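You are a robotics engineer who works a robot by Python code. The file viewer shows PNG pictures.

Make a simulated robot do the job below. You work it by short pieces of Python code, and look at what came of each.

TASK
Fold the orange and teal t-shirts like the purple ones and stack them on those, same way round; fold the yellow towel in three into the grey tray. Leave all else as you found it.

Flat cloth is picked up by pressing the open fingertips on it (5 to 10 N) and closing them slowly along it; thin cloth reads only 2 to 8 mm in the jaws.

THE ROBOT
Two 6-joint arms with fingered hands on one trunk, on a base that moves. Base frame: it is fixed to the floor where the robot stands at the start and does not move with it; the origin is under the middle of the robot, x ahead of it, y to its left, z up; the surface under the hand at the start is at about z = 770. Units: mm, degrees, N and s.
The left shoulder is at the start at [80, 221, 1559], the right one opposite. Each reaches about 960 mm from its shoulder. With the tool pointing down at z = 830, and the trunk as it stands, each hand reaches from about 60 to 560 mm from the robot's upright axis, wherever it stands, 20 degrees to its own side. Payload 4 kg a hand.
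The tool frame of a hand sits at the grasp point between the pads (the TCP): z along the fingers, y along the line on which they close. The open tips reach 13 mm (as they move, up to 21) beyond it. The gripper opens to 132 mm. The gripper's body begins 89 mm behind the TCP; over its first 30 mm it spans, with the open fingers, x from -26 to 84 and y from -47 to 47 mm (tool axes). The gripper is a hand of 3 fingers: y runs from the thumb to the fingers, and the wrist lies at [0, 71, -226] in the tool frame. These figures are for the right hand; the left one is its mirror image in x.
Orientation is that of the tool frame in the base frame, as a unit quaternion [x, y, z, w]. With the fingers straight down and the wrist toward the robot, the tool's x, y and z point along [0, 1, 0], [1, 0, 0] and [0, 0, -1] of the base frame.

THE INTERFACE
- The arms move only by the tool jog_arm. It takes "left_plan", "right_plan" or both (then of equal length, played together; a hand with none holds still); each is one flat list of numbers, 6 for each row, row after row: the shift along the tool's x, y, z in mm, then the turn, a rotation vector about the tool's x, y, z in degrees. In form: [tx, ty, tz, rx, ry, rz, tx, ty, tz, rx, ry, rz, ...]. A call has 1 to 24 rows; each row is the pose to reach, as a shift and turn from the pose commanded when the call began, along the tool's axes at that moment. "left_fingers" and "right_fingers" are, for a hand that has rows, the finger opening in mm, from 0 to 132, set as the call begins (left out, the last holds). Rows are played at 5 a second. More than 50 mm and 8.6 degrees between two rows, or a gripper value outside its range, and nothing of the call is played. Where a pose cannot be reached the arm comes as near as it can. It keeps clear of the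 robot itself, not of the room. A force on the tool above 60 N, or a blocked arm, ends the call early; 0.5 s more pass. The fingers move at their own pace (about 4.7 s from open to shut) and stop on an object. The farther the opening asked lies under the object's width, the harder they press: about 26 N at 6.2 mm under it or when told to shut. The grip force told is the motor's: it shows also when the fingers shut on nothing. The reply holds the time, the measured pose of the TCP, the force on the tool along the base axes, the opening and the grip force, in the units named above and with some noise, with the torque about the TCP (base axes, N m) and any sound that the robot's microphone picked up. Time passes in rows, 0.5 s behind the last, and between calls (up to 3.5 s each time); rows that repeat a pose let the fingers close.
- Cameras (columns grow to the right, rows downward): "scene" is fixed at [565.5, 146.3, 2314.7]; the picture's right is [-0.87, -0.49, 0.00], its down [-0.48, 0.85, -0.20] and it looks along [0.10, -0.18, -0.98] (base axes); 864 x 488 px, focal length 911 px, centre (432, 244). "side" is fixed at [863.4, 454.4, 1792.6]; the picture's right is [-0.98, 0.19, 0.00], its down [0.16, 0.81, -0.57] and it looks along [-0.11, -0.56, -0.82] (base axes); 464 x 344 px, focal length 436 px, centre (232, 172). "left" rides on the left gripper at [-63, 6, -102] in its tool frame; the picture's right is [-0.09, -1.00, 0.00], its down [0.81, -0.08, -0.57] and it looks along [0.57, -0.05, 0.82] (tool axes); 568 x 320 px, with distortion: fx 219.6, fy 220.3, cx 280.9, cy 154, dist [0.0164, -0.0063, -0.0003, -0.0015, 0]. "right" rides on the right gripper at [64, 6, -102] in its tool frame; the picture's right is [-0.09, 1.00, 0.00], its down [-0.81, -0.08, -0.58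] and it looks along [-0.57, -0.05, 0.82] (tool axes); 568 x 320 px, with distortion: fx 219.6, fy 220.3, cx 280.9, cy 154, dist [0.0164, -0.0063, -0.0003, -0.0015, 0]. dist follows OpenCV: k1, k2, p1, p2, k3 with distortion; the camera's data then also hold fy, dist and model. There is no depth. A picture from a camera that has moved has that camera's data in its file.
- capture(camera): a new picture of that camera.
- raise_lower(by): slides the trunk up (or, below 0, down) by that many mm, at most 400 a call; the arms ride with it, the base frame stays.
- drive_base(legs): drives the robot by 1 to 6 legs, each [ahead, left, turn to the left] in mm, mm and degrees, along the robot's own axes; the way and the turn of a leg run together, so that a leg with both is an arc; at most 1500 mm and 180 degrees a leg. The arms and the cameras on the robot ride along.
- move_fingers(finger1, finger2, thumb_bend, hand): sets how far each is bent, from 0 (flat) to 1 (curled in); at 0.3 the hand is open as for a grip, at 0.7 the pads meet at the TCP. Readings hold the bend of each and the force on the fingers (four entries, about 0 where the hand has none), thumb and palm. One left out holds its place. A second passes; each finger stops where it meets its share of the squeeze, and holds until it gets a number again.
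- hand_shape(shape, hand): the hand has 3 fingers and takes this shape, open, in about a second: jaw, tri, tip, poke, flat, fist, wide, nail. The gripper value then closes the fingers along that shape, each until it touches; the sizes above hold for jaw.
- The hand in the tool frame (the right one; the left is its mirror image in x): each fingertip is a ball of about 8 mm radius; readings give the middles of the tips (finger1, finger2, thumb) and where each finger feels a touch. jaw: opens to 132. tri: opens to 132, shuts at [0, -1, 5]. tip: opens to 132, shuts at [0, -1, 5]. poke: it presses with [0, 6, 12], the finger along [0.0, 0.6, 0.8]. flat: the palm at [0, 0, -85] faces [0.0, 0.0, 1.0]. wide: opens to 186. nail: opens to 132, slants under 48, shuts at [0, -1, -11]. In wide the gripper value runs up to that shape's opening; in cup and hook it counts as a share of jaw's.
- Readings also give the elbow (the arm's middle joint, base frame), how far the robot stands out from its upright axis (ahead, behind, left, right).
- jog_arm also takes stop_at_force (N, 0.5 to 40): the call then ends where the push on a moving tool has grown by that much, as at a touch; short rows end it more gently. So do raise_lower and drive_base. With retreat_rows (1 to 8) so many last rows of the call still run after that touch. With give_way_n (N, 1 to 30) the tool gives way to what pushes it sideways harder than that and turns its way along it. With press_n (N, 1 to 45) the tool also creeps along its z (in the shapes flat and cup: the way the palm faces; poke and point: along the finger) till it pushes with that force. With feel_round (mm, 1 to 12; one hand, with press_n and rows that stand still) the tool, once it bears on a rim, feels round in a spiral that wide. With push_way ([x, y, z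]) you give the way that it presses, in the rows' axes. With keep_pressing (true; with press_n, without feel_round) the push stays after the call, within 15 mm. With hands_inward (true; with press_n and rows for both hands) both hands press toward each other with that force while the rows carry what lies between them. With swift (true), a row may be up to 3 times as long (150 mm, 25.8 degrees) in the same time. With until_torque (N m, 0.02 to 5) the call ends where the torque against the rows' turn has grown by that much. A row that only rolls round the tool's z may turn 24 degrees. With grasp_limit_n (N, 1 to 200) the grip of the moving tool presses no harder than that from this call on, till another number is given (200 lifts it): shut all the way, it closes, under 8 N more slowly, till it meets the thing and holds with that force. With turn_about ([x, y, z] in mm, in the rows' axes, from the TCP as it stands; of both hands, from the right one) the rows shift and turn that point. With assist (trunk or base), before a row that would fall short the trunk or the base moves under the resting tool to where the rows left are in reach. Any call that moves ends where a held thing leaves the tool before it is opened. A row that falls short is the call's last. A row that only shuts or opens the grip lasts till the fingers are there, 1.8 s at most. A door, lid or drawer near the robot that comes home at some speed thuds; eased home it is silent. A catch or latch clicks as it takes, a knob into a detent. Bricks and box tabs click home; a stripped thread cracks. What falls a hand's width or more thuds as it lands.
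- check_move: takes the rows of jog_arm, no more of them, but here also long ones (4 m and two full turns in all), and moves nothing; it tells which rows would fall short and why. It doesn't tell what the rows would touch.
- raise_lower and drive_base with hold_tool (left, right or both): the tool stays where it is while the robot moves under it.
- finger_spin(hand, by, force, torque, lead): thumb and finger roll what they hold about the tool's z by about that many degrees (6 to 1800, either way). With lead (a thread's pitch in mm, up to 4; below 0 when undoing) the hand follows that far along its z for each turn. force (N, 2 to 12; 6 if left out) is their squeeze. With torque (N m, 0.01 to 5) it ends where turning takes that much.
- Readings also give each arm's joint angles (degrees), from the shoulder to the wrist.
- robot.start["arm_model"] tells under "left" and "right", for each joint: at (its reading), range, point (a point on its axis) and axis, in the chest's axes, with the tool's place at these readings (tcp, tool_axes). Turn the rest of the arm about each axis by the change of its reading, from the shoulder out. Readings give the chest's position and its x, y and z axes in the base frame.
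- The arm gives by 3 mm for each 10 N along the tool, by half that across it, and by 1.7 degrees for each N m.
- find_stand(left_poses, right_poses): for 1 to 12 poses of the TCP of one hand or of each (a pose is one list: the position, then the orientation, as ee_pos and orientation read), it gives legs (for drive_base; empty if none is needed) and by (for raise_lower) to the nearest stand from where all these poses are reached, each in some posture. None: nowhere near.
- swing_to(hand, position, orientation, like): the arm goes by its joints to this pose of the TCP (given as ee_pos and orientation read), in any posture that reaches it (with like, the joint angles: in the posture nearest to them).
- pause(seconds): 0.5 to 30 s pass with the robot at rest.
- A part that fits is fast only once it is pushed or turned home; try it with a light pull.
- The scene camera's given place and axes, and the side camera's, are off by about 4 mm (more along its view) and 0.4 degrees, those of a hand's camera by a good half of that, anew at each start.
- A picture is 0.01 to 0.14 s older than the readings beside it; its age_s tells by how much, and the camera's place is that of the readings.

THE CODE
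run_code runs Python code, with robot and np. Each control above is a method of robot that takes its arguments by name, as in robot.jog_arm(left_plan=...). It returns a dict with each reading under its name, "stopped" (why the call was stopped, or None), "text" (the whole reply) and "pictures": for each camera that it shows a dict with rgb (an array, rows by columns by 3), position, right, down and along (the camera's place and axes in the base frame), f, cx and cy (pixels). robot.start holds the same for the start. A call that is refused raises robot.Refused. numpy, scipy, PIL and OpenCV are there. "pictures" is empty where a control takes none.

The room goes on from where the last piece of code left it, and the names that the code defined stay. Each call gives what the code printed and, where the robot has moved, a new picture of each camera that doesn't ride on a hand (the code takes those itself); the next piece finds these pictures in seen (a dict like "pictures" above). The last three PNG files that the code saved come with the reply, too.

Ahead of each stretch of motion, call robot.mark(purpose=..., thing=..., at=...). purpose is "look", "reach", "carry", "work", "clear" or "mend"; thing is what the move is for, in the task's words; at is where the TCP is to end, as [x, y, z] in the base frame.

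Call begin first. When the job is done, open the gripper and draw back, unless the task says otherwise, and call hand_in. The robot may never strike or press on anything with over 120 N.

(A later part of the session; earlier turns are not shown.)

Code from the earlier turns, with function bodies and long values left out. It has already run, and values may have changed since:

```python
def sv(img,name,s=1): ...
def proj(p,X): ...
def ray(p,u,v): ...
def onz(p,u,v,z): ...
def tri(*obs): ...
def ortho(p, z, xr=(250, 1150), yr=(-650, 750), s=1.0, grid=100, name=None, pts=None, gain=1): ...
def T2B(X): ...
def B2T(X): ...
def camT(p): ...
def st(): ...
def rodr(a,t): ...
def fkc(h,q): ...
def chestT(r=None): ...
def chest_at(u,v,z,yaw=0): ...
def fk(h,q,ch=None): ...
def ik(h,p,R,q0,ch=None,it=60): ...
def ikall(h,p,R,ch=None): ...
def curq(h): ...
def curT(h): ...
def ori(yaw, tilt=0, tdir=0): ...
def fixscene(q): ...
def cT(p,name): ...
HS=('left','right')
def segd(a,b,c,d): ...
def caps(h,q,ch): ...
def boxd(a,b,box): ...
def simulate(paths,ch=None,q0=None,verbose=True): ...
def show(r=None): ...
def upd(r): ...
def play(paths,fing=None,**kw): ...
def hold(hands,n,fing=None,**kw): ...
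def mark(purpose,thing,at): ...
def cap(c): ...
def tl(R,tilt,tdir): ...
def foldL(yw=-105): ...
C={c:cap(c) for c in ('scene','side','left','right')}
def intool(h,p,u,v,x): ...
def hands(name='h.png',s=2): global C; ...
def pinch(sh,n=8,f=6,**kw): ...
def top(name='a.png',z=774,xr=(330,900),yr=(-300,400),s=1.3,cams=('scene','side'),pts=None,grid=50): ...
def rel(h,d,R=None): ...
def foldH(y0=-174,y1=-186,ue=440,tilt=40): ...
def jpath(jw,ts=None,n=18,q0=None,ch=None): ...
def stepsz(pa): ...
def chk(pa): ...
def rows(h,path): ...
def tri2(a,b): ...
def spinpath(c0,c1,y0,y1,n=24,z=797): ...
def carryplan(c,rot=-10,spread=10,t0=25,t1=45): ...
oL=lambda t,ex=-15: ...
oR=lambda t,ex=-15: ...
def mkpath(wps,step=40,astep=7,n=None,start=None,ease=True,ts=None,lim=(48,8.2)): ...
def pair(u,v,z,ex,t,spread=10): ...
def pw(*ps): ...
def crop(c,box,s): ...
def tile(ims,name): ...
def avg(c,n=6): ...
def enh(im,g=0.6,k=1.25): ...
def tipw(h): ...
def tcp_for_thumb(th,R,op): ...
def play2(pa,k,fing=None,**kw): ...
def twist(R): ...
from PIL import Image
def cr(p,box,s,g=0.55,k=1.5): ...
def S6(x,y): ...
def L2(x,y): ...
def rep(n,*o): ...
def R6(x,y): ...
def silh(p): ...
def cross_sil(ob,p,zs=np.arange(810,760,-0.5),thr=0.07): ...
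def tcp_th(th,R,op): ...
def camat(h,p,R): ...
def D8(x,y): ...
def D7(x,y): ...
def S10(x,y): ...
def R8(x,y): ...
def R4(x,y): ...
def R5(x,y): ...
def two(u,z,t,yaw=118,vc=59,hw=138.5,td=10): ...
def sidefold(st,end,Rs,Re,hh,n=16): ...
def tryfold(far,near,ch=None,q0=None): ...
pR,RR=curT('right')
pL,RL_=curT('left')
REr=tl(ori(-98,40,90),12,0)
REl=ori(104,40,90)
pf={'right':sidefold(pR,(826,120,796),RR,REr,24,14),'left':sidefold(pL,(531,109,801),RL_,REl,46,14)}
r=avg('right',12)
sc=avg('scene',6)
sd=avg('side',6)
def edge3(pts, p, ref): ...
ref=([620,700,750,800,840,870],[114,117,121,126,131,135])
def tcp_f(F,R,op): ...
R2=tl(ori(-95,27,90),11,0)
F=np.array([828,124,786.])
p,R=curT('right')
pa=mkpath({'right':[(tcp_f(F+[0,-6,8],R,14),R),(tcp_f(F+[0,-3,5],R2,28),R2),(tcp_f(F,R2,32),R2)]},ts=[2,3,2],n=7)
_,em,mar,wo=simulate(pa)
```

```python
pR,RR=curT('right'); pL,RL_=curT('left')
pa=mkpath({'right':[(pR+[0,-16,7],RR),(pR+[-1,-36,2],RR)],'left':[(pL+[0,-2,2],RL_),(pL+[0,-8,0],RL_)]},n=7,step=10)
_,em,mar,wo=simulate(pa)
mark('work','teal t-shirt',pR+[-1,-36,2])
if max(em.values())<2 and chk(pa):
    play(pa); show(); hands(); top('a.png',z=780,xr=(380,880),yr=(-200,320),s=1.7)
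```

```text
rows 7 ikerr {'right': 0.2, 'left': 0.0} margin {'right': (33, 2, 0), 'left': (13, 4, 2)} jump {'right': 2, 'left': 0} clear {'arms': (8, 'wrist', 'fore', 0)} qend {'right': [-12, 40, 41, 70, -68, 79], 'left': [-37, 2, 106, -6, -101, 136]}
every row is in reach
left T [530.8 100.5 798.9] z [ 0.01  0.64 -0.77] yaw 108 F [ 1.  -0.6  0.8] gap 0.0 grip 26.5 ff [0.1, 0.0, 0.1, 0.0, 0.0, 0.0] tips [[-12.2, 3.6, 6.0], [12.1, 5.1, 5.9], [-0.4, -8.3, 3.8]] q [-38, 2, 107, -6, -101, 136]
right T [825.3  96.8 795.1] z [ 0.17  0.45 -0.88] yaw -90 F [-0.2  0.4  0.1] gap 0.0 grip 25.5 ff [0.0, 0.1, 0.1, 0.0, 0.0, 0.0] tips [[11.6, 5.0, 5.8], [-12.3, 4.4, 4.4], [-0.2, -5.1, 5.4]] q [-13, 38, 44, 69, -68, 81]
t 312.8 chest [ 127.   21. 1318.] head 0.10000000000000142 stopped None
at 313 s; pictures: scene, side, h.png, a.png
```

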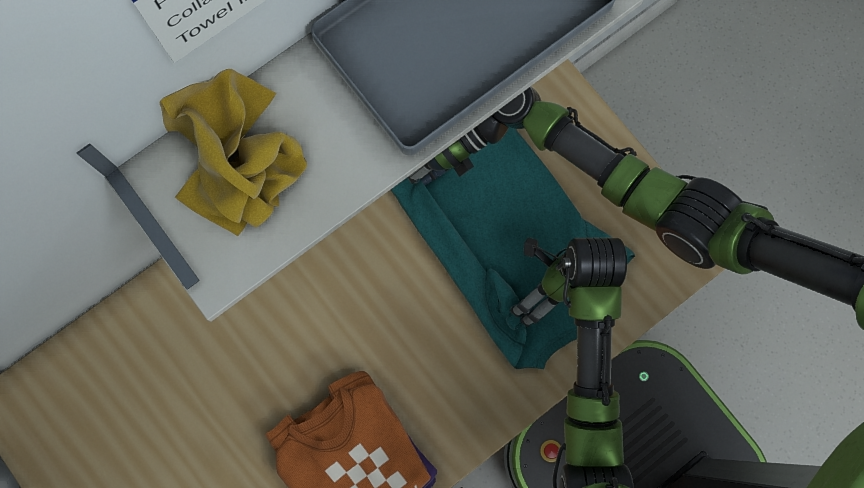

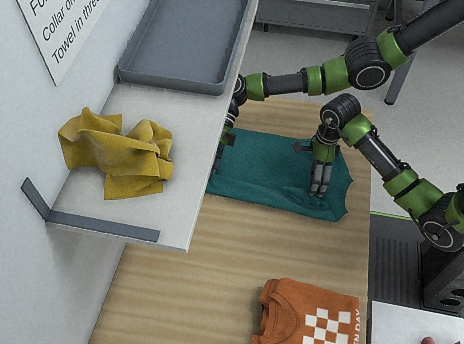

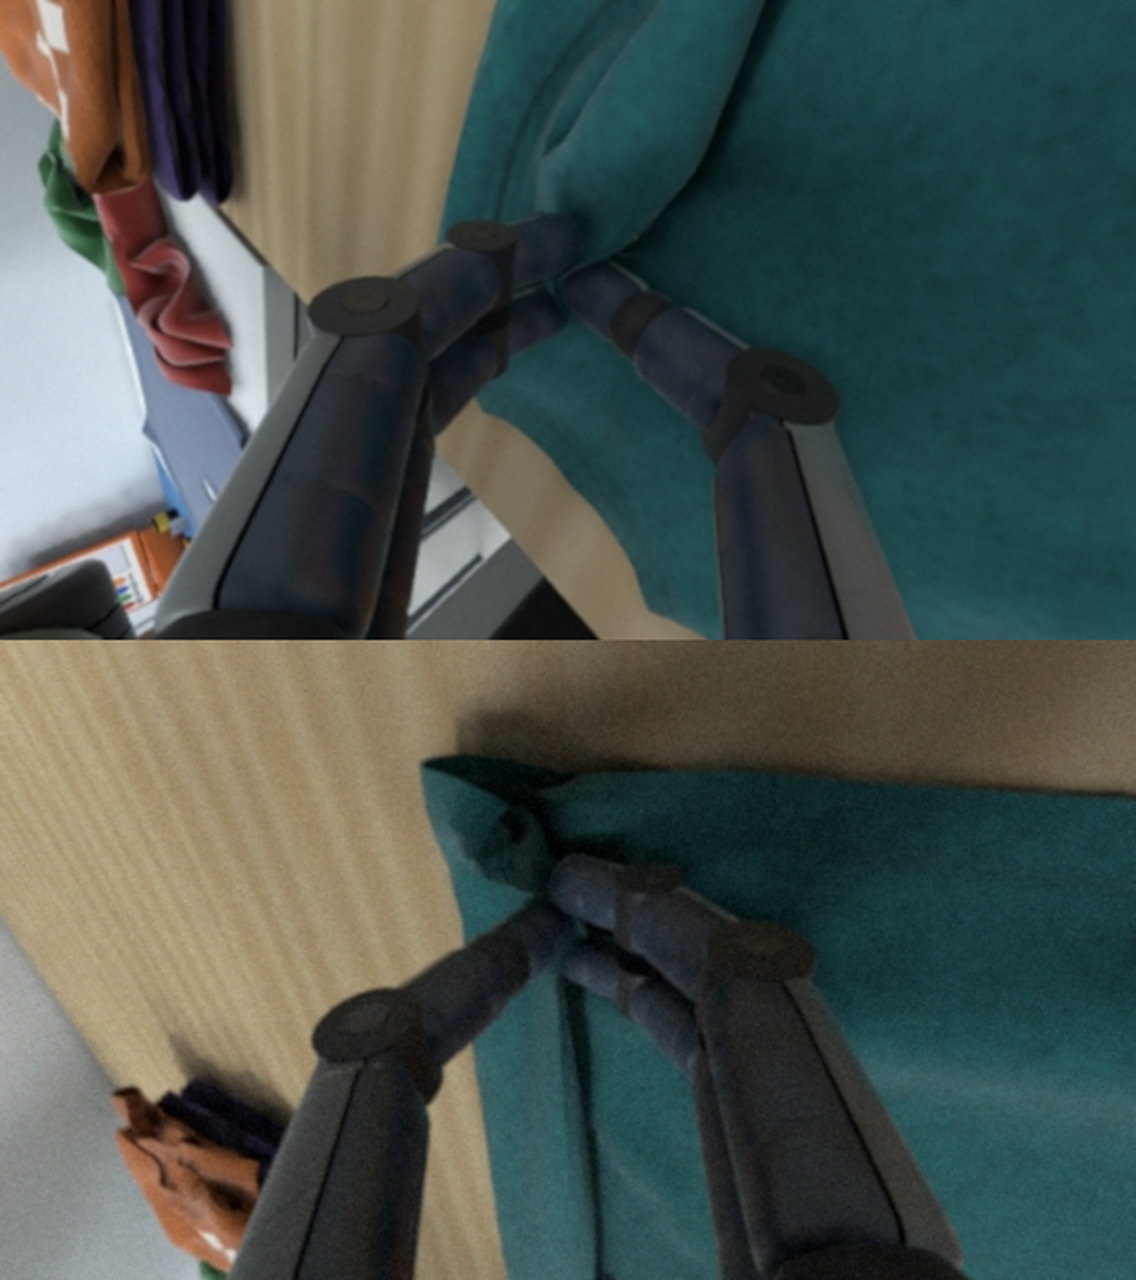

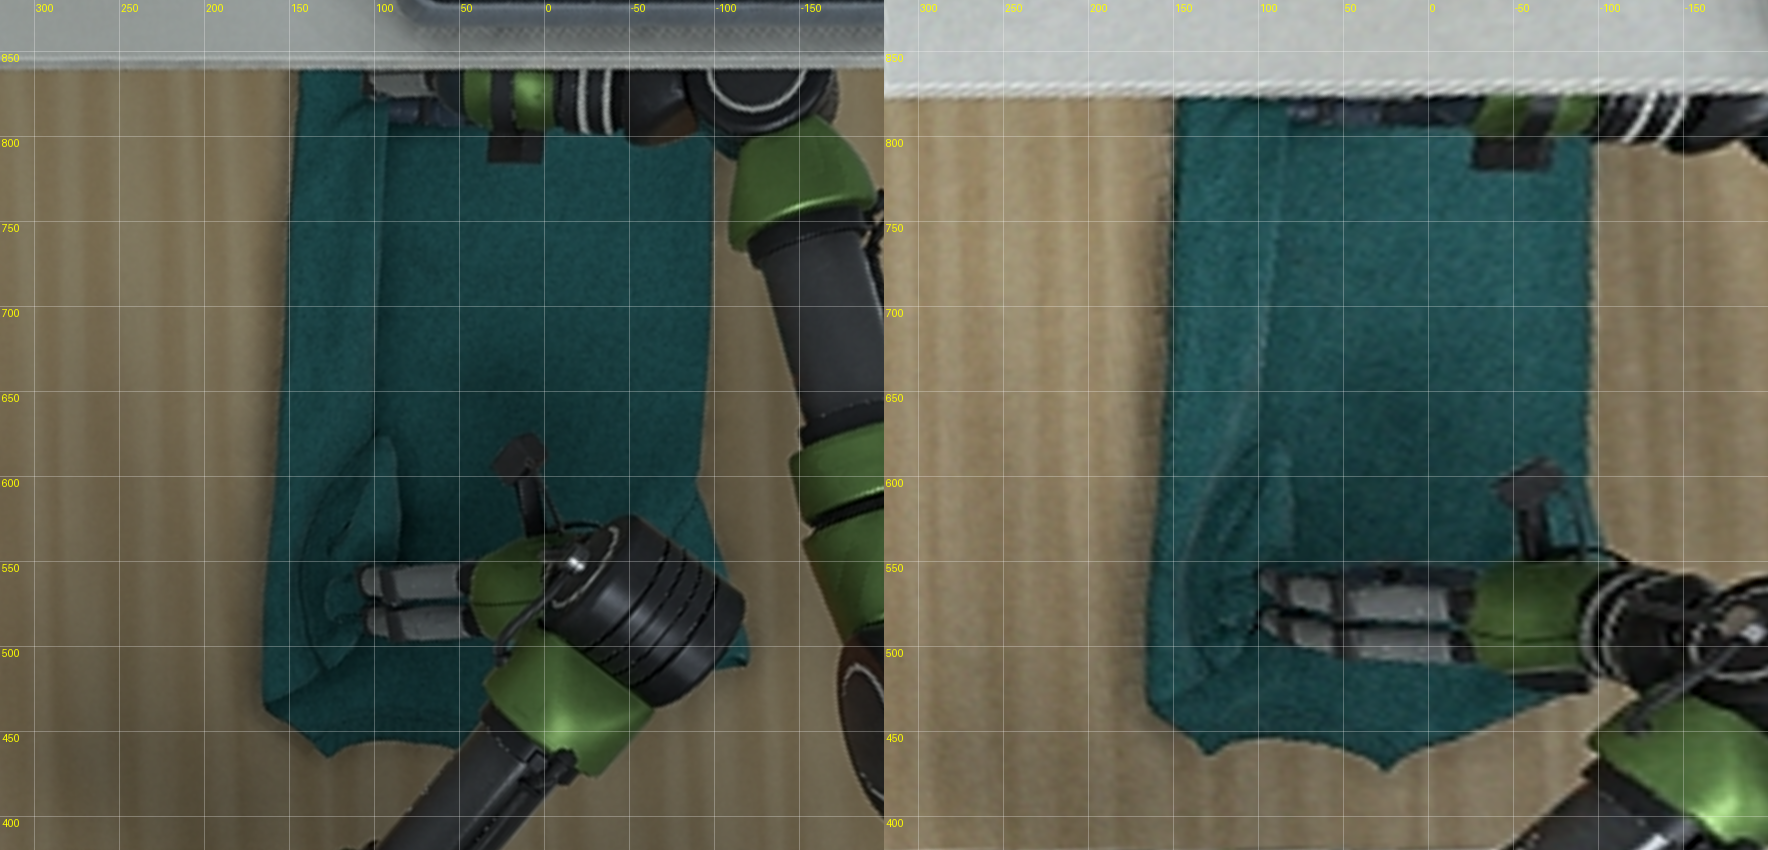

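```python
pR,RR=curT('right'); pL,RL_=curT('left')
pa=mkpath({'right':[(pR+[0,-6,6],RR),(pR+[0,-13,14],RR),(pR+[0,-10,26],tl(ori(-95,12,90),13,0))],
           'left':[(pL+[0,-5,8],RL_),(pL+[0,-10,17],RL_),(pL+[0,0,30],ori(104,15,90))]},ts=[3,3,4],n=10)
_,em,mar,wo=simulate(pa)
mark('clear','teal t-shirt',pL+[0,0,30])
if max(em.values())<2 and chk(pa):
    play(pa,fing={'left':42,'right':36}); show(); hands(); top('a.png',z=780,xr=(380,880),yr=(-200,320),s=1.7); print(tipw('left'),tipw('right'))
```

```text
rows 10 ikerr {'right': 0.2, 'left': 0.1} margin {'right': (39, 2, 0), 'left': (11, 4, 5)} jump {'right': 6, 'left': 7} clear {'arms': (16, 'wrist', 'fore', 4), ('right', 'shelf'): (49, 'wrist', 9)} qend {'right': [-16, 36, 57, 49, -68, 97], 'left': [-23, -3, 120, 18, -98, 132]}
every row is in reach
left T [530.9  99.9 829.2] z [-0.01  0.26 -0.97] yaw 104 F [ 0.4 -0.7  0.1] gap 42.7 grip 0.1 ff [0.0, 0.0, 0.0, 0.0, 0.0, 0.0] tips [[-11.9, 28.8, 4.7], [11.3, 28.1, 5.4], [0.3, -29.8, 4.2]] q [-24, -3, 121, 18, -99, 132]
right T [825.5  87.2 820.6] z [ 0.23  0.21 -0.95] yaw -92 F [ 0.1  0.3 -0.9] gap 36.4 grip 0.0 ff [0.0, 0.0, 0.1, 0.1, 0.0, 0.1] tips [[12.8, 25.6, 5.3], [-11.7, 26.1, 4.8], [-0.3, -27.0, 4.0]] q [-17, 35, 60, 49, -68, 98]
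t 315.6 chest [ 127.   22. 1318.] head 0.10000000000000142 stopped None
[[535.5 130.9 832.6]
 [513.2 125.  830.4]
 [537.7  72.9 817.6]] [[838.1  62.2 812.5]
 [814.1  63.8 807.6]
 [827.2 114.3 822.9]]
at 316 s; pictures: scene, side, h.png, a.png
```

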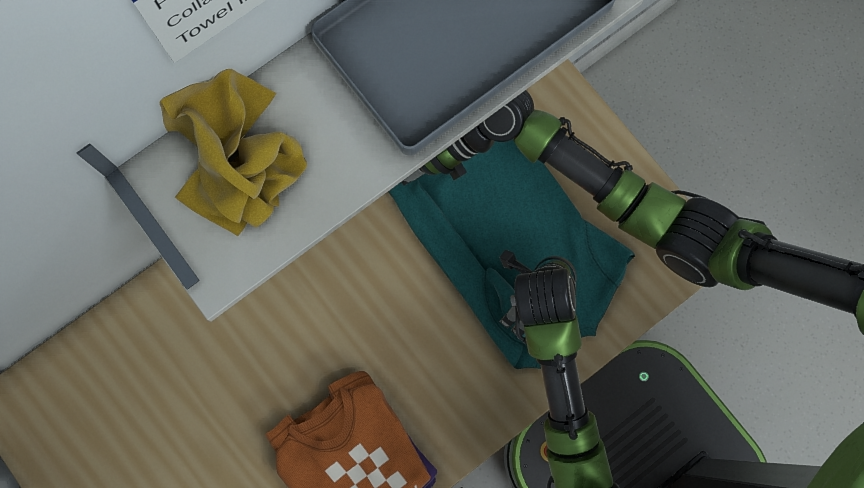

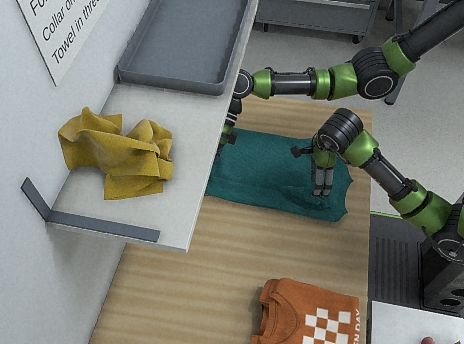

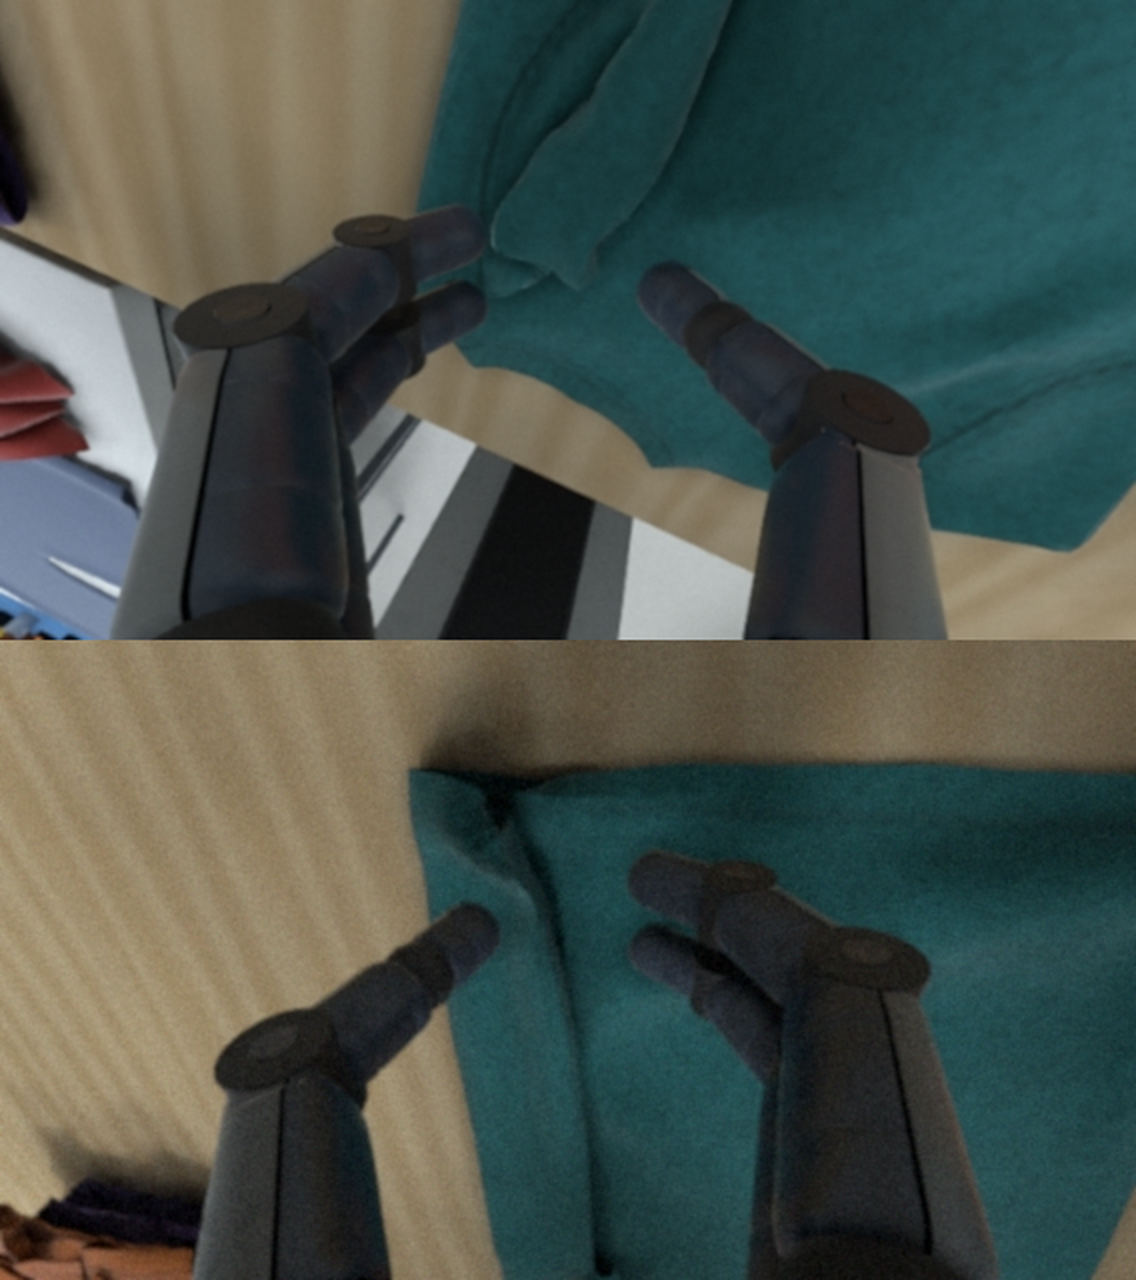

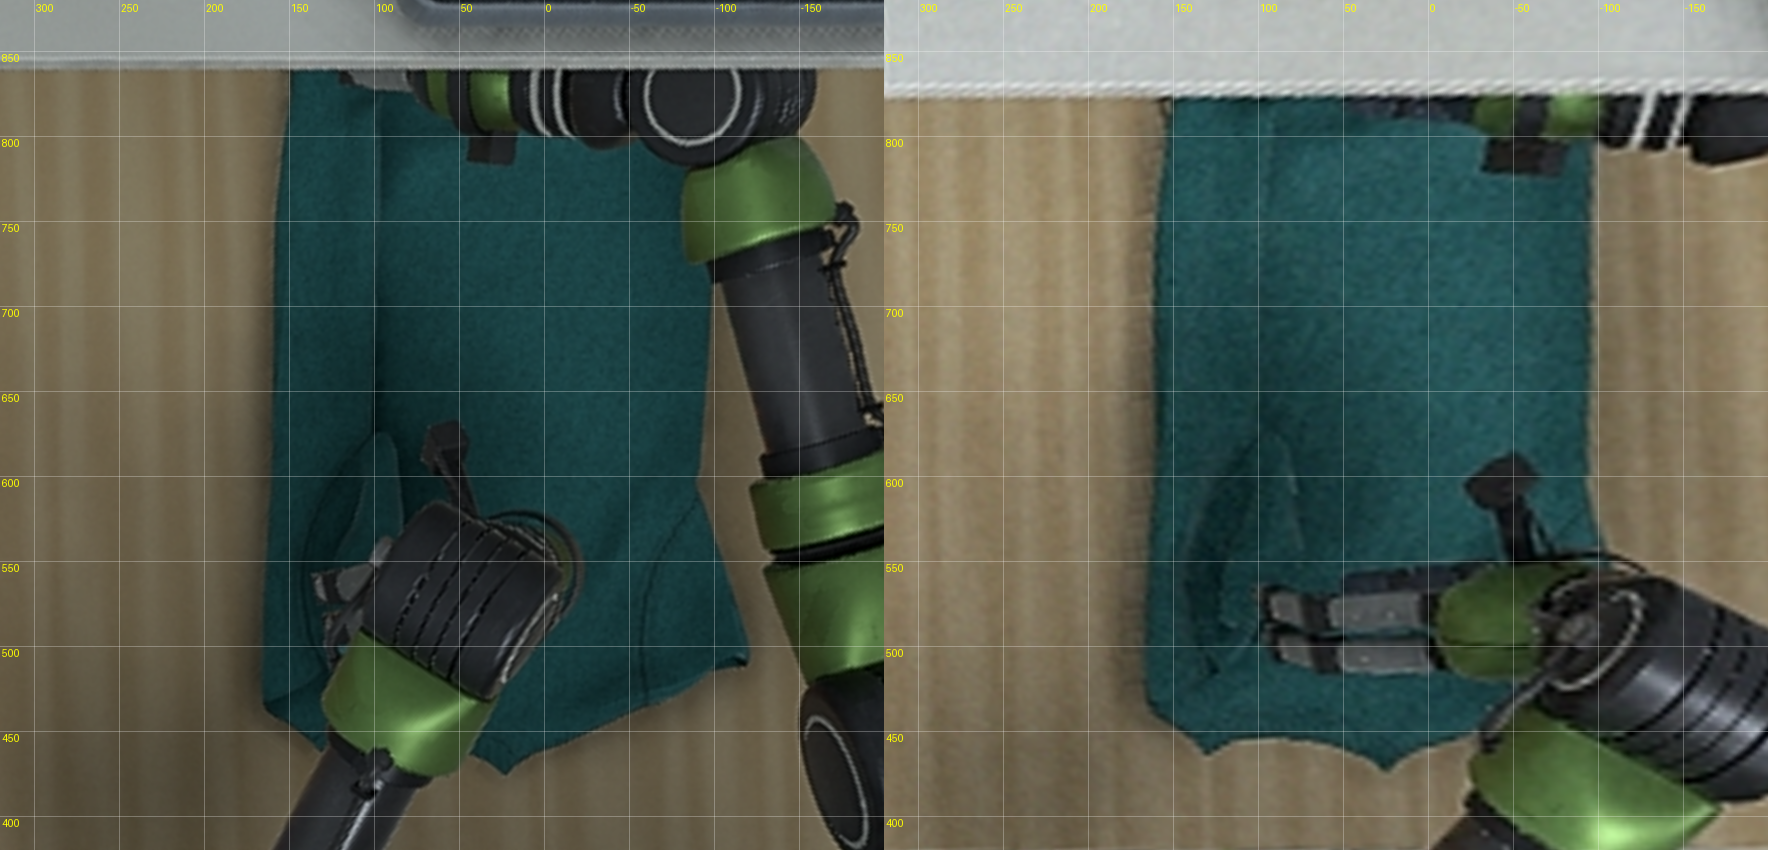

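```python
def tcp_fL(F,R,op): return np.array(F,float)-R@np.array([0,op/2+7.5,5])
RB_=tl(ori(98,9,-90),6,0)
RS=ori(-98,2,0); gR=np.array([514,-92,795.])
pa=mkpath({'left':[(tcp_fL((534,146,822),RB_,42),tl(ori(100,0,-90),5,0)),(tcp_fL((536,143,802),RB_,42),RB_),(tcp_fL((536,105,799),RB_,42),RB_),(tcp_fL((536,62,797),RB_,42),RB_),(tcp_fL((545,45,830),RB_,42),tl(ori(98,4,-90),8,0))],
           'right':[((815,40,842),tl(ori(-95,8,90),13,0)),((770,-50,852),ori(-97,12,0)),((670,-110,852),ori(-98,9,0)),((560,-125,848),ori(-98,5,0)),(gR+[2,-18,45],RS)]},ts=[3.5,2.5,3.5,3.5,2.5],n=18)
print(stepsz(pa)); _,em,mar,wo=simulate(pa)
mark('work','teal t-shirt',tcp_fL((536,62,797),RB_,42))
if max(em.values())<2 and chk(pa):
    play(pa,fing={'right':27}); show(); hands(); top('a.png',z=780,xr=(380,880),yr=(-200,320),s=1.7)
```

```text
{'left': (14, np.float64(4.3), 'minz', 807), 'right': (42, np.float64(3.1), 'minz', 824)}
 rows 18 ikerr {'left': 0.3, 'right': 0.3} margin {'left': (17, 4, 0), 'right': (12, 4, 14)} jump {'left': 5, 'right': 7} clear {('right', 'shelf'): (9, 'wrist', 5), 'arms': (42, 'hand', 'hand', 17), ('right', 'tray'): (39, 'wrist', 5)} qend {'left': [-25, -4, 120, 33, -84, 126], 'right': [-4, -10, 127, 40, -102, 115]}
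every row is in reach
left T [548.   18.  838.8] z [ 0.14 -0.07 -0.99] yaw 98 F [ 0.2 -0.3  0.2] gap 42.7 grip 0.1 ff [0.0, 0.0, 0.0, 0.1, 0.0, 0.0] tips [[-11.9, 28.8, 4.7], [11.3, 28.1, 5.4], [0.3, -29.8, 4.2]] q [-25, -4, 120, 33, -84, 126]
right T [ 516.  -110.9  841.8] z [ 0.03 -0.   -1.  ] yaw -98 F [-0.3 -0.1 -0.4] gap 27.0 grip 0.1 ff [0.0, 0.0, 0.0, 0.0, 0.0, 0.0] tips [[12.2, 22.4, 5.6], [-11.8, 21.6, 5.3], [0.0, -22.9, 3.7]] q [-4, -10, 128, 40, -102, 115]
t 319.6 chest [ 126.   21. 1318.] head 0.10000000000000142 stopped None
at 320 s; pictures: scene, side, h.png, a.png
```

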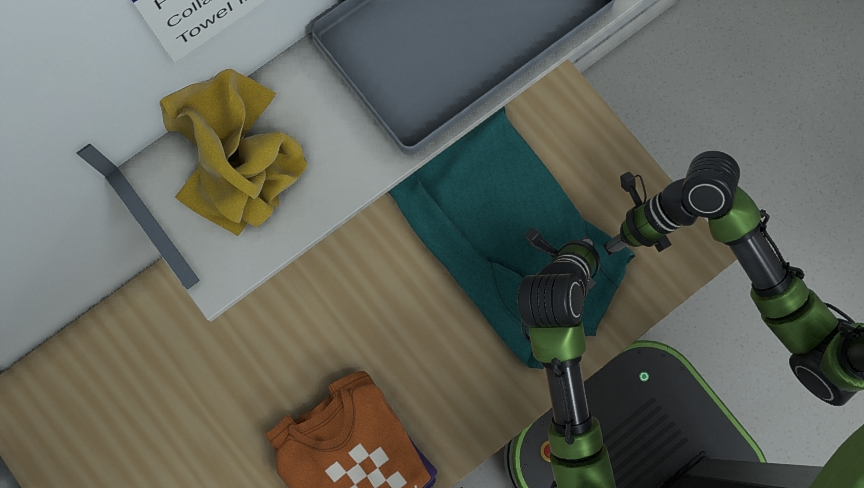

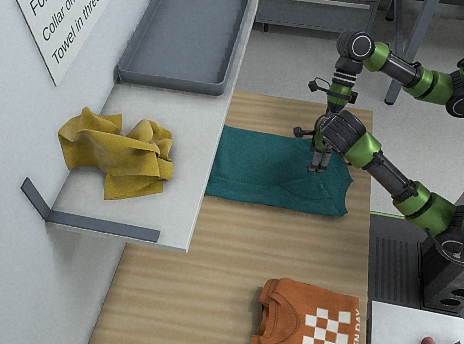

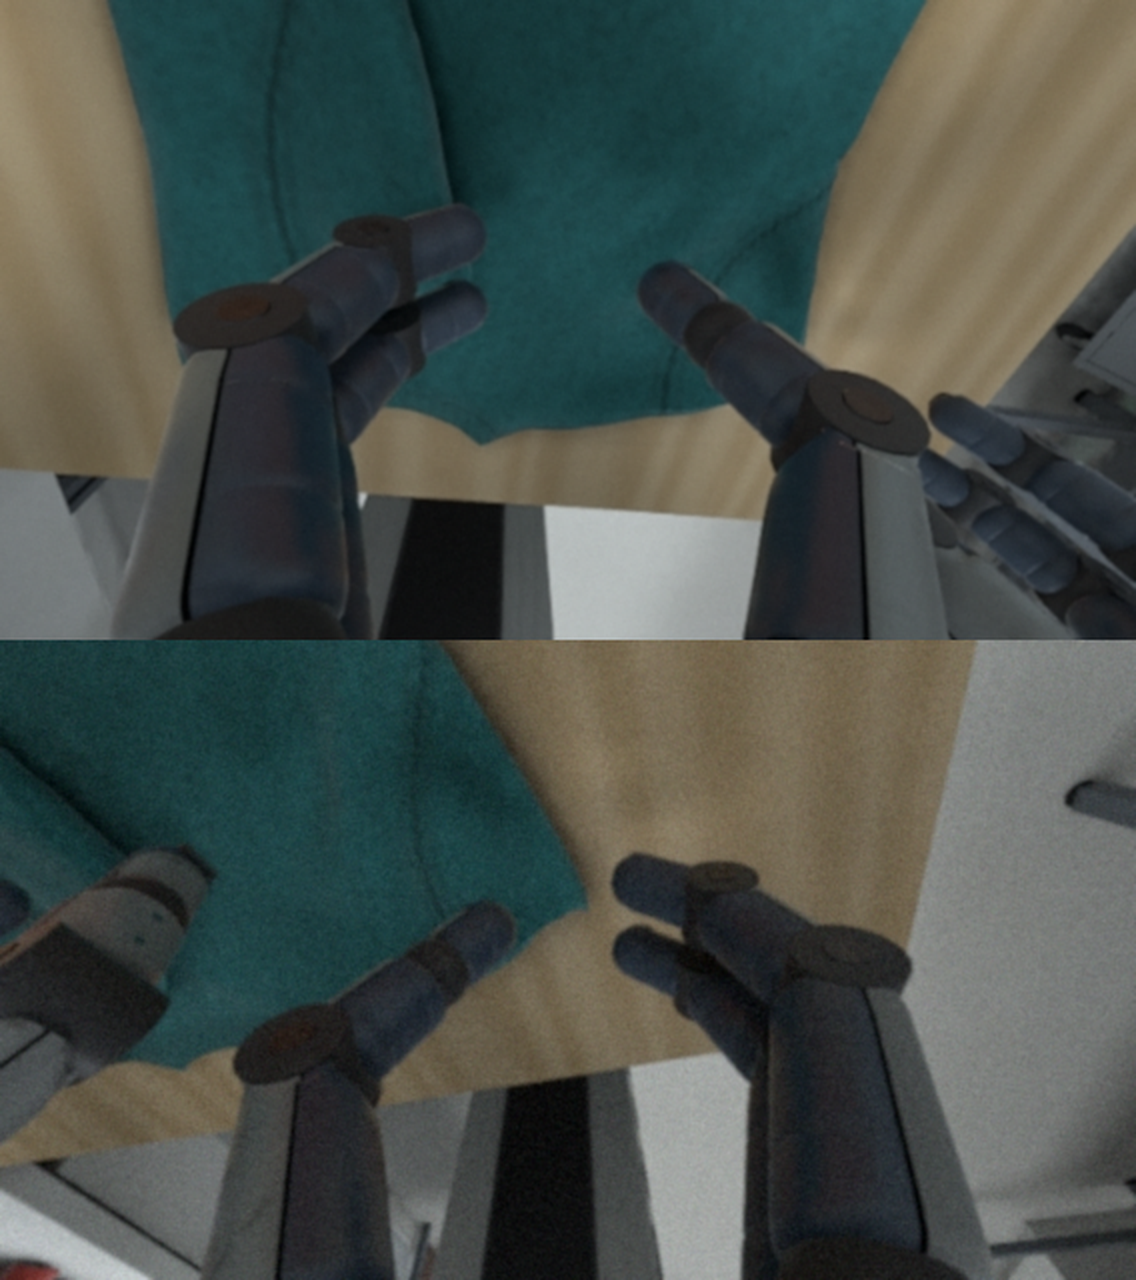

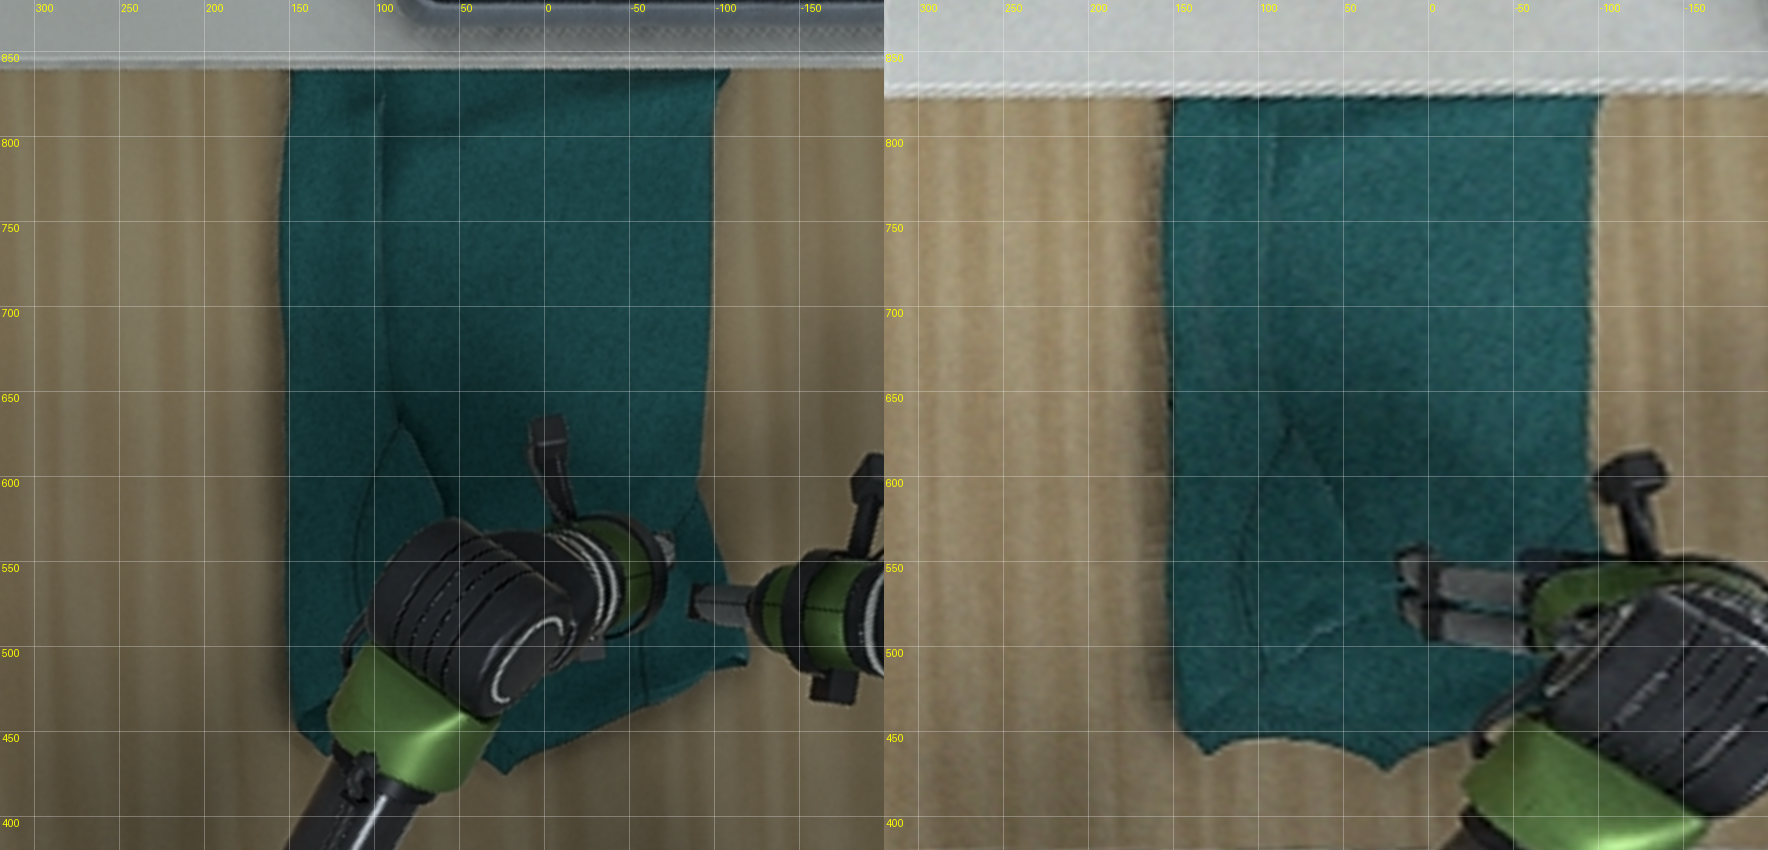

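```python
LH=tl(ori(95,3.5,90),10,0); gL=np.array([820,-78,792.]); gR=np.array([514,-90,795.])
pa=mkpath({'left':[((690,0,832),tl(ori(97,0,90),12,0)),(gL+[-2,4,26],LH)],'right':[(gR+[1,-8,35],RS),(gR+[0,0,22],RS)]},step=30)
pa_={'left':pa['left']+[(gL,LH)],'right':pa['right']+[(gR,RS)]}
_,em,mar,wo=simulate(pa_)
mark('reach','teal t-shirt',gL)
if max(em.values())<2 and min(v[0] for v in wo.values())>12 and chk(pa):
    play(pa,fing={'left':25}); show(); hands()
    r=avg('right',5); l=avg('left',4)
    tile([enh(ortho(l,779,xr=(680,900),yr=(-160,80),s=3.5,grid=20),0.6,1.5),enh(ortho(r,779,xr=(420,640),yr=(-160,80),s=3.5,grid=20),0.6,1.5)],'a.png')
```

```text
rows 13 ikerr {'left': 0.0, 'right': 0.0} margin {'left': (29, 2, 0), 'right': (13, 4, 0)} jump {'left': 10, 'right': 3} clear {'arms': (42, 'hand', 'hand', 0), ('left', 'shelf'): (28, 'wrist', 9), ('left', 'tray'): (56, 'wrist', 10)} qend {'left': [-25, 45, 40, 32, -61, 107], 'right': [-8, -12, 121, 38, -94, 113]}
every row is in reach
left T [818.3 -75.  819.3] z [ 0.18  0.07 -0.98] yaw 96 F [ 0.1 -0.6  0.3] gap 24.8 grip 0.1 ff [0.0, 0.1, 0.0, 0.0, 0.0, 0.0] tips [[-12.0, 19.5, 3.9], [11.8, 19.0, 5.0], [-0.2, -20.8, 3.6]] q [-25, 42, 51, 29, -67, 111]
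right T [514.  -90.1 816.7] z [ 0.03 -0.   -1.  ] yaw -98 F [-0.3  0.3  0. ] gap 27.0 grip 0.1 ff [0.0, 0.0, 0.1, 0.0, 0.0, 0.0] tips [[12.2, 22.4, 5.6], [-11.8, 21.6, 5.3], [0.0, -22.9, 3.7]] q [-8, -11, 125, 38, -97, 115]
t 322.6 chest [ 127.   20. 1318.] head 0.10000000000000142 stopped None
at 323 s; pictures: scene, side, h.png, a.png
```

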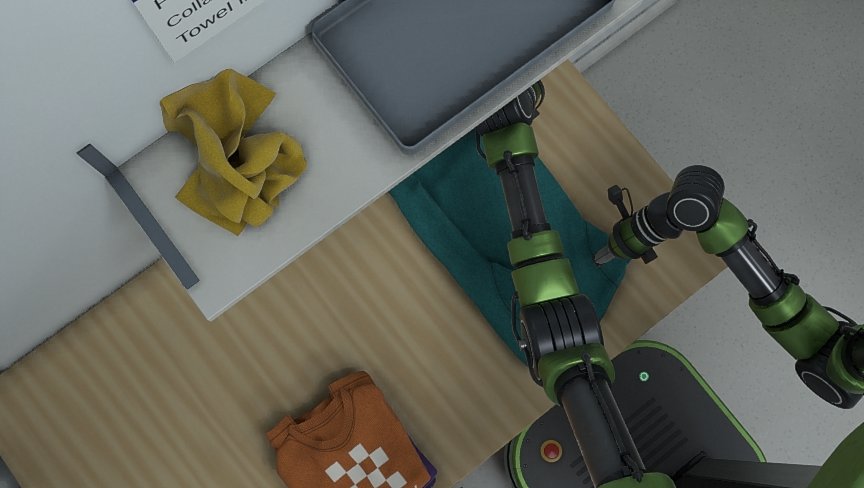

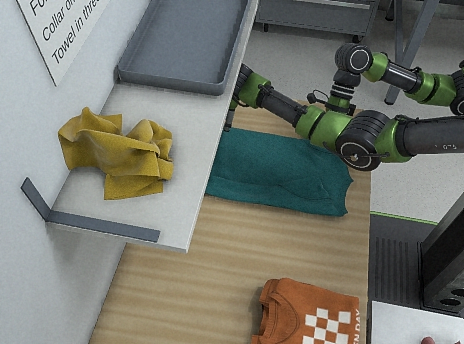

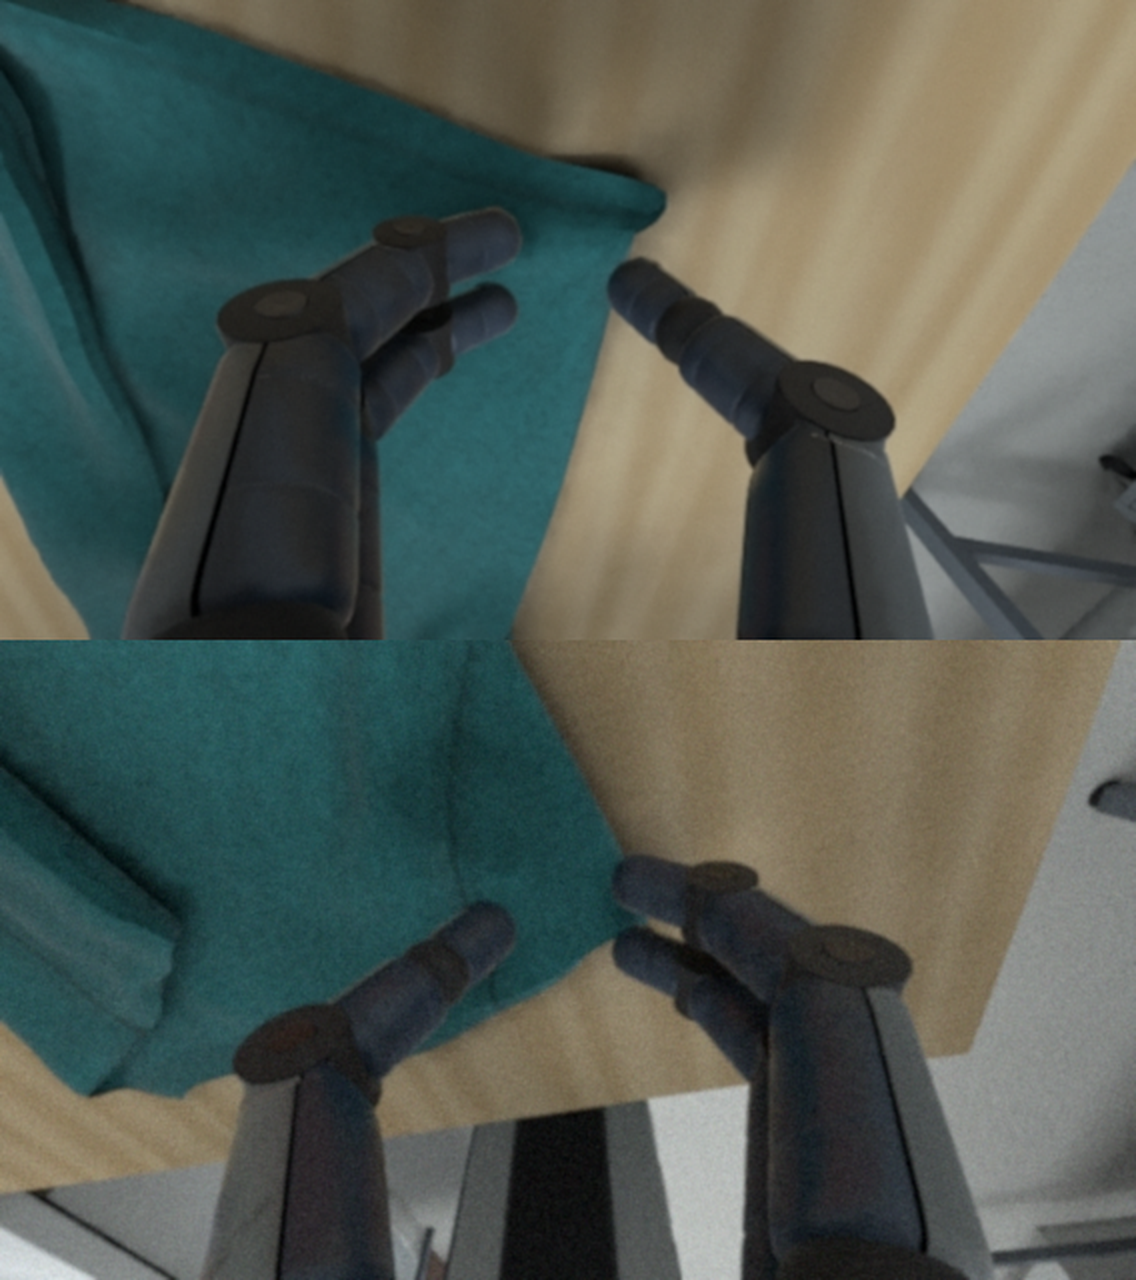

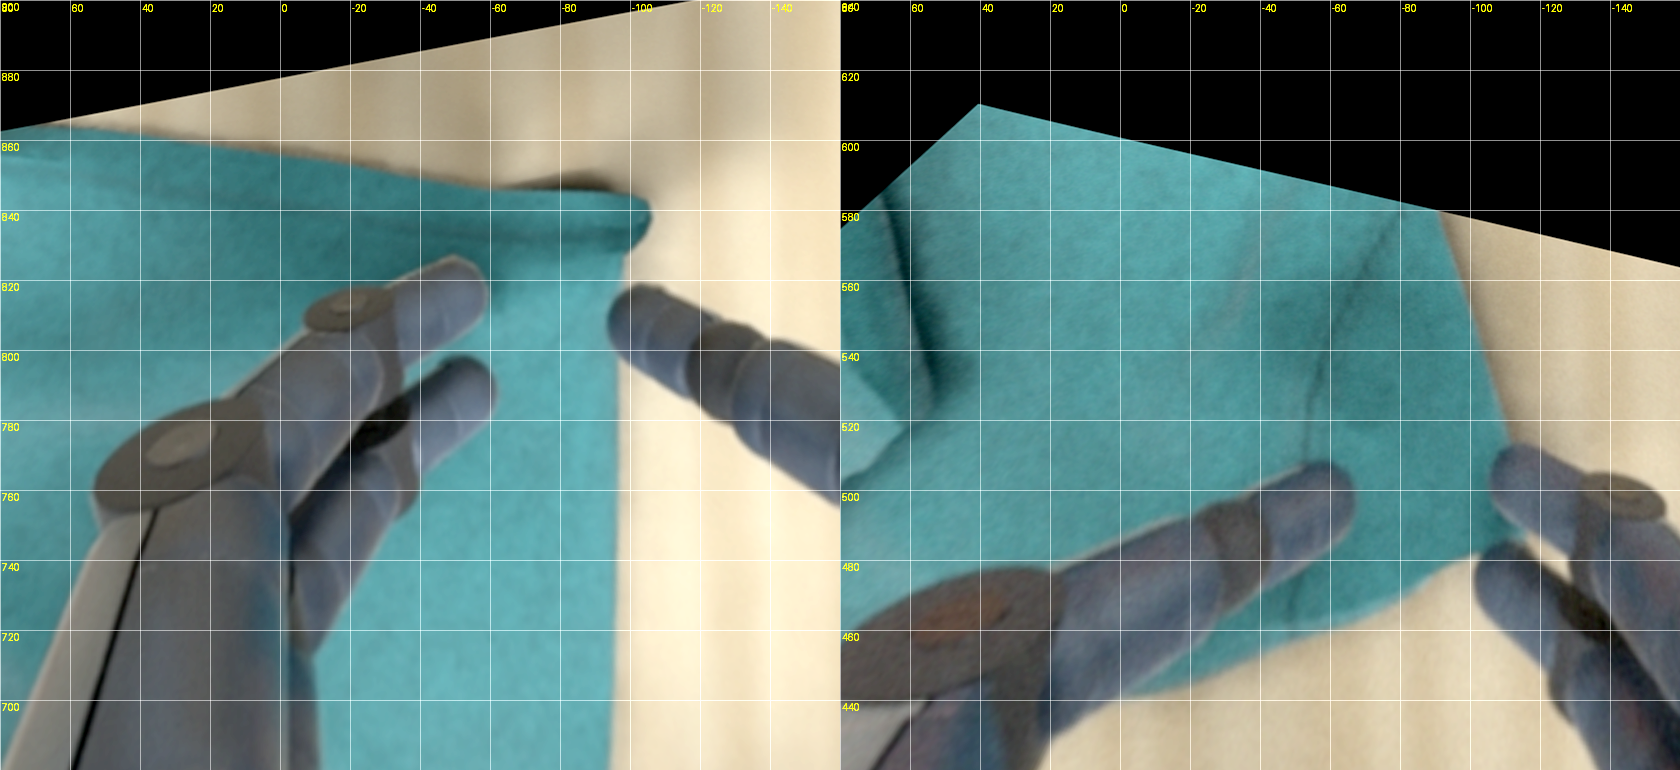

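```python
RS=ori(-91,2,0); gL=np.array([818,-73,791.]); gR=np.array([515,-85,793.])
pa=mkpath({'left':[(gL,LH)],'right':[(gR,RS)]},step=9)
_,em,mar,wo=simulate(pa)
if max(em.values())<2 and chk(pa):
    play(pa)
    hold(HS,4,press_n=6.5); show(); print(tipw('left'),tipw('right'))
    pinch({'left':12,'right':-13},f=6.5); show(); hands(); print(tipw('left'),tipw('right'))
```

```text
rows 5 ikerr {'left': 0.2, 'right': 0.1} margin {'left': (41, 2, 3), 'right': (18, 4, 0)} jump {'left': 2, 'right': 2} clear {('left', 'shelf'): (32, 'wrist', 0), ('left', 'tray'): (59, 'wrist', 0)} qend {'left': [-24, 44, 43, 31, -62, 107], 'right': [-8, -10, 119, 39, -97, 108]}
every row is in reach
left T [819.7 -73.2 786.4] z [ 0.17  0.06 -0.98] yaw 96 F [-0.9 -0.3  5.8] gap 25.2 grip 0.1 ff [0.1, 0.1, 0.0, 0.1, 0.0, 0.0] tips [[-12.0, 19.5, 3.9], [11.8, 19.0, 5.0], [-0.2, -20.8, 3.6]] q [-24, 44, 43, 32, -62, 107]
right T [515.6 -84.7 787.9] z [ 0.03  0.   -1.  ] yaw -91 F [-0.1  0.1  6.4] gap 27.4 grip 0.1 ff [0.1, 0.0, 0.1, 0.1, 0.0, 0.1] tips [[12.2, 22.4, 5.6], [-11.8, 21.6, 5.3], [0.0, -22.9, 3.7]] q [-8, -11, 119, 40, -97, 108]
t 325.6 chest [ 125.   21. 1318.] head 0.10000000000000142 stopped None
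[[830.2 -52.6 785.5]
 [807.1 -55.1 780.1]
 [822.5 -93.7 782.1]] [[ 527.5 -107.3  782.6]
 [ 503.5 -106.   782.2]
 [ 516.1  -61.8  784.3]]
left T [818.5 -60.8 786.5] z [ 0.17  0.06 -0.98] yaw 96 F [ 0.2 -0.5  4.9] gap 0.0 grip 25.6 ff [0.0, 0.1, 0.1, 0.1, 0.1, 0.0] tips [[-12.2, 4.7, 5.6], [11.7, 4.7, 3.6], [-0.1, -6.8, 4.4]] q [-24, 42, 46, 32, -64, 107]
right T [515.6 -72.  788.2] z [ 0.03  0.   -1.  ] yaw -91 F [-0.6 -0.7  5.4] gap 0.0 grip 25.8 ff [0.0, 0.1, 0.0, 0.1, 0.0, 0.0] tips [[12.9, 8.2, 5.7], [-11.9, 7.0, 5.0], [-0.5, -5.1, 4.0]] q [-10, -10, 119, 39, -95, 109]
t 327.8 chest [ 126.   21. 1318.] head 0.10000000000000142 stopped None
[[831.  -54.7 783.3]
 [807.2 -57.  781.1]
 [820.1 -67.3 781.9]] [[528.5 -80.5 782.9]
 [503.8 -78.8 782.8]
 [515.4 -66.9 784.2]]
at 328 s; pictures: scene, side, h.png
```

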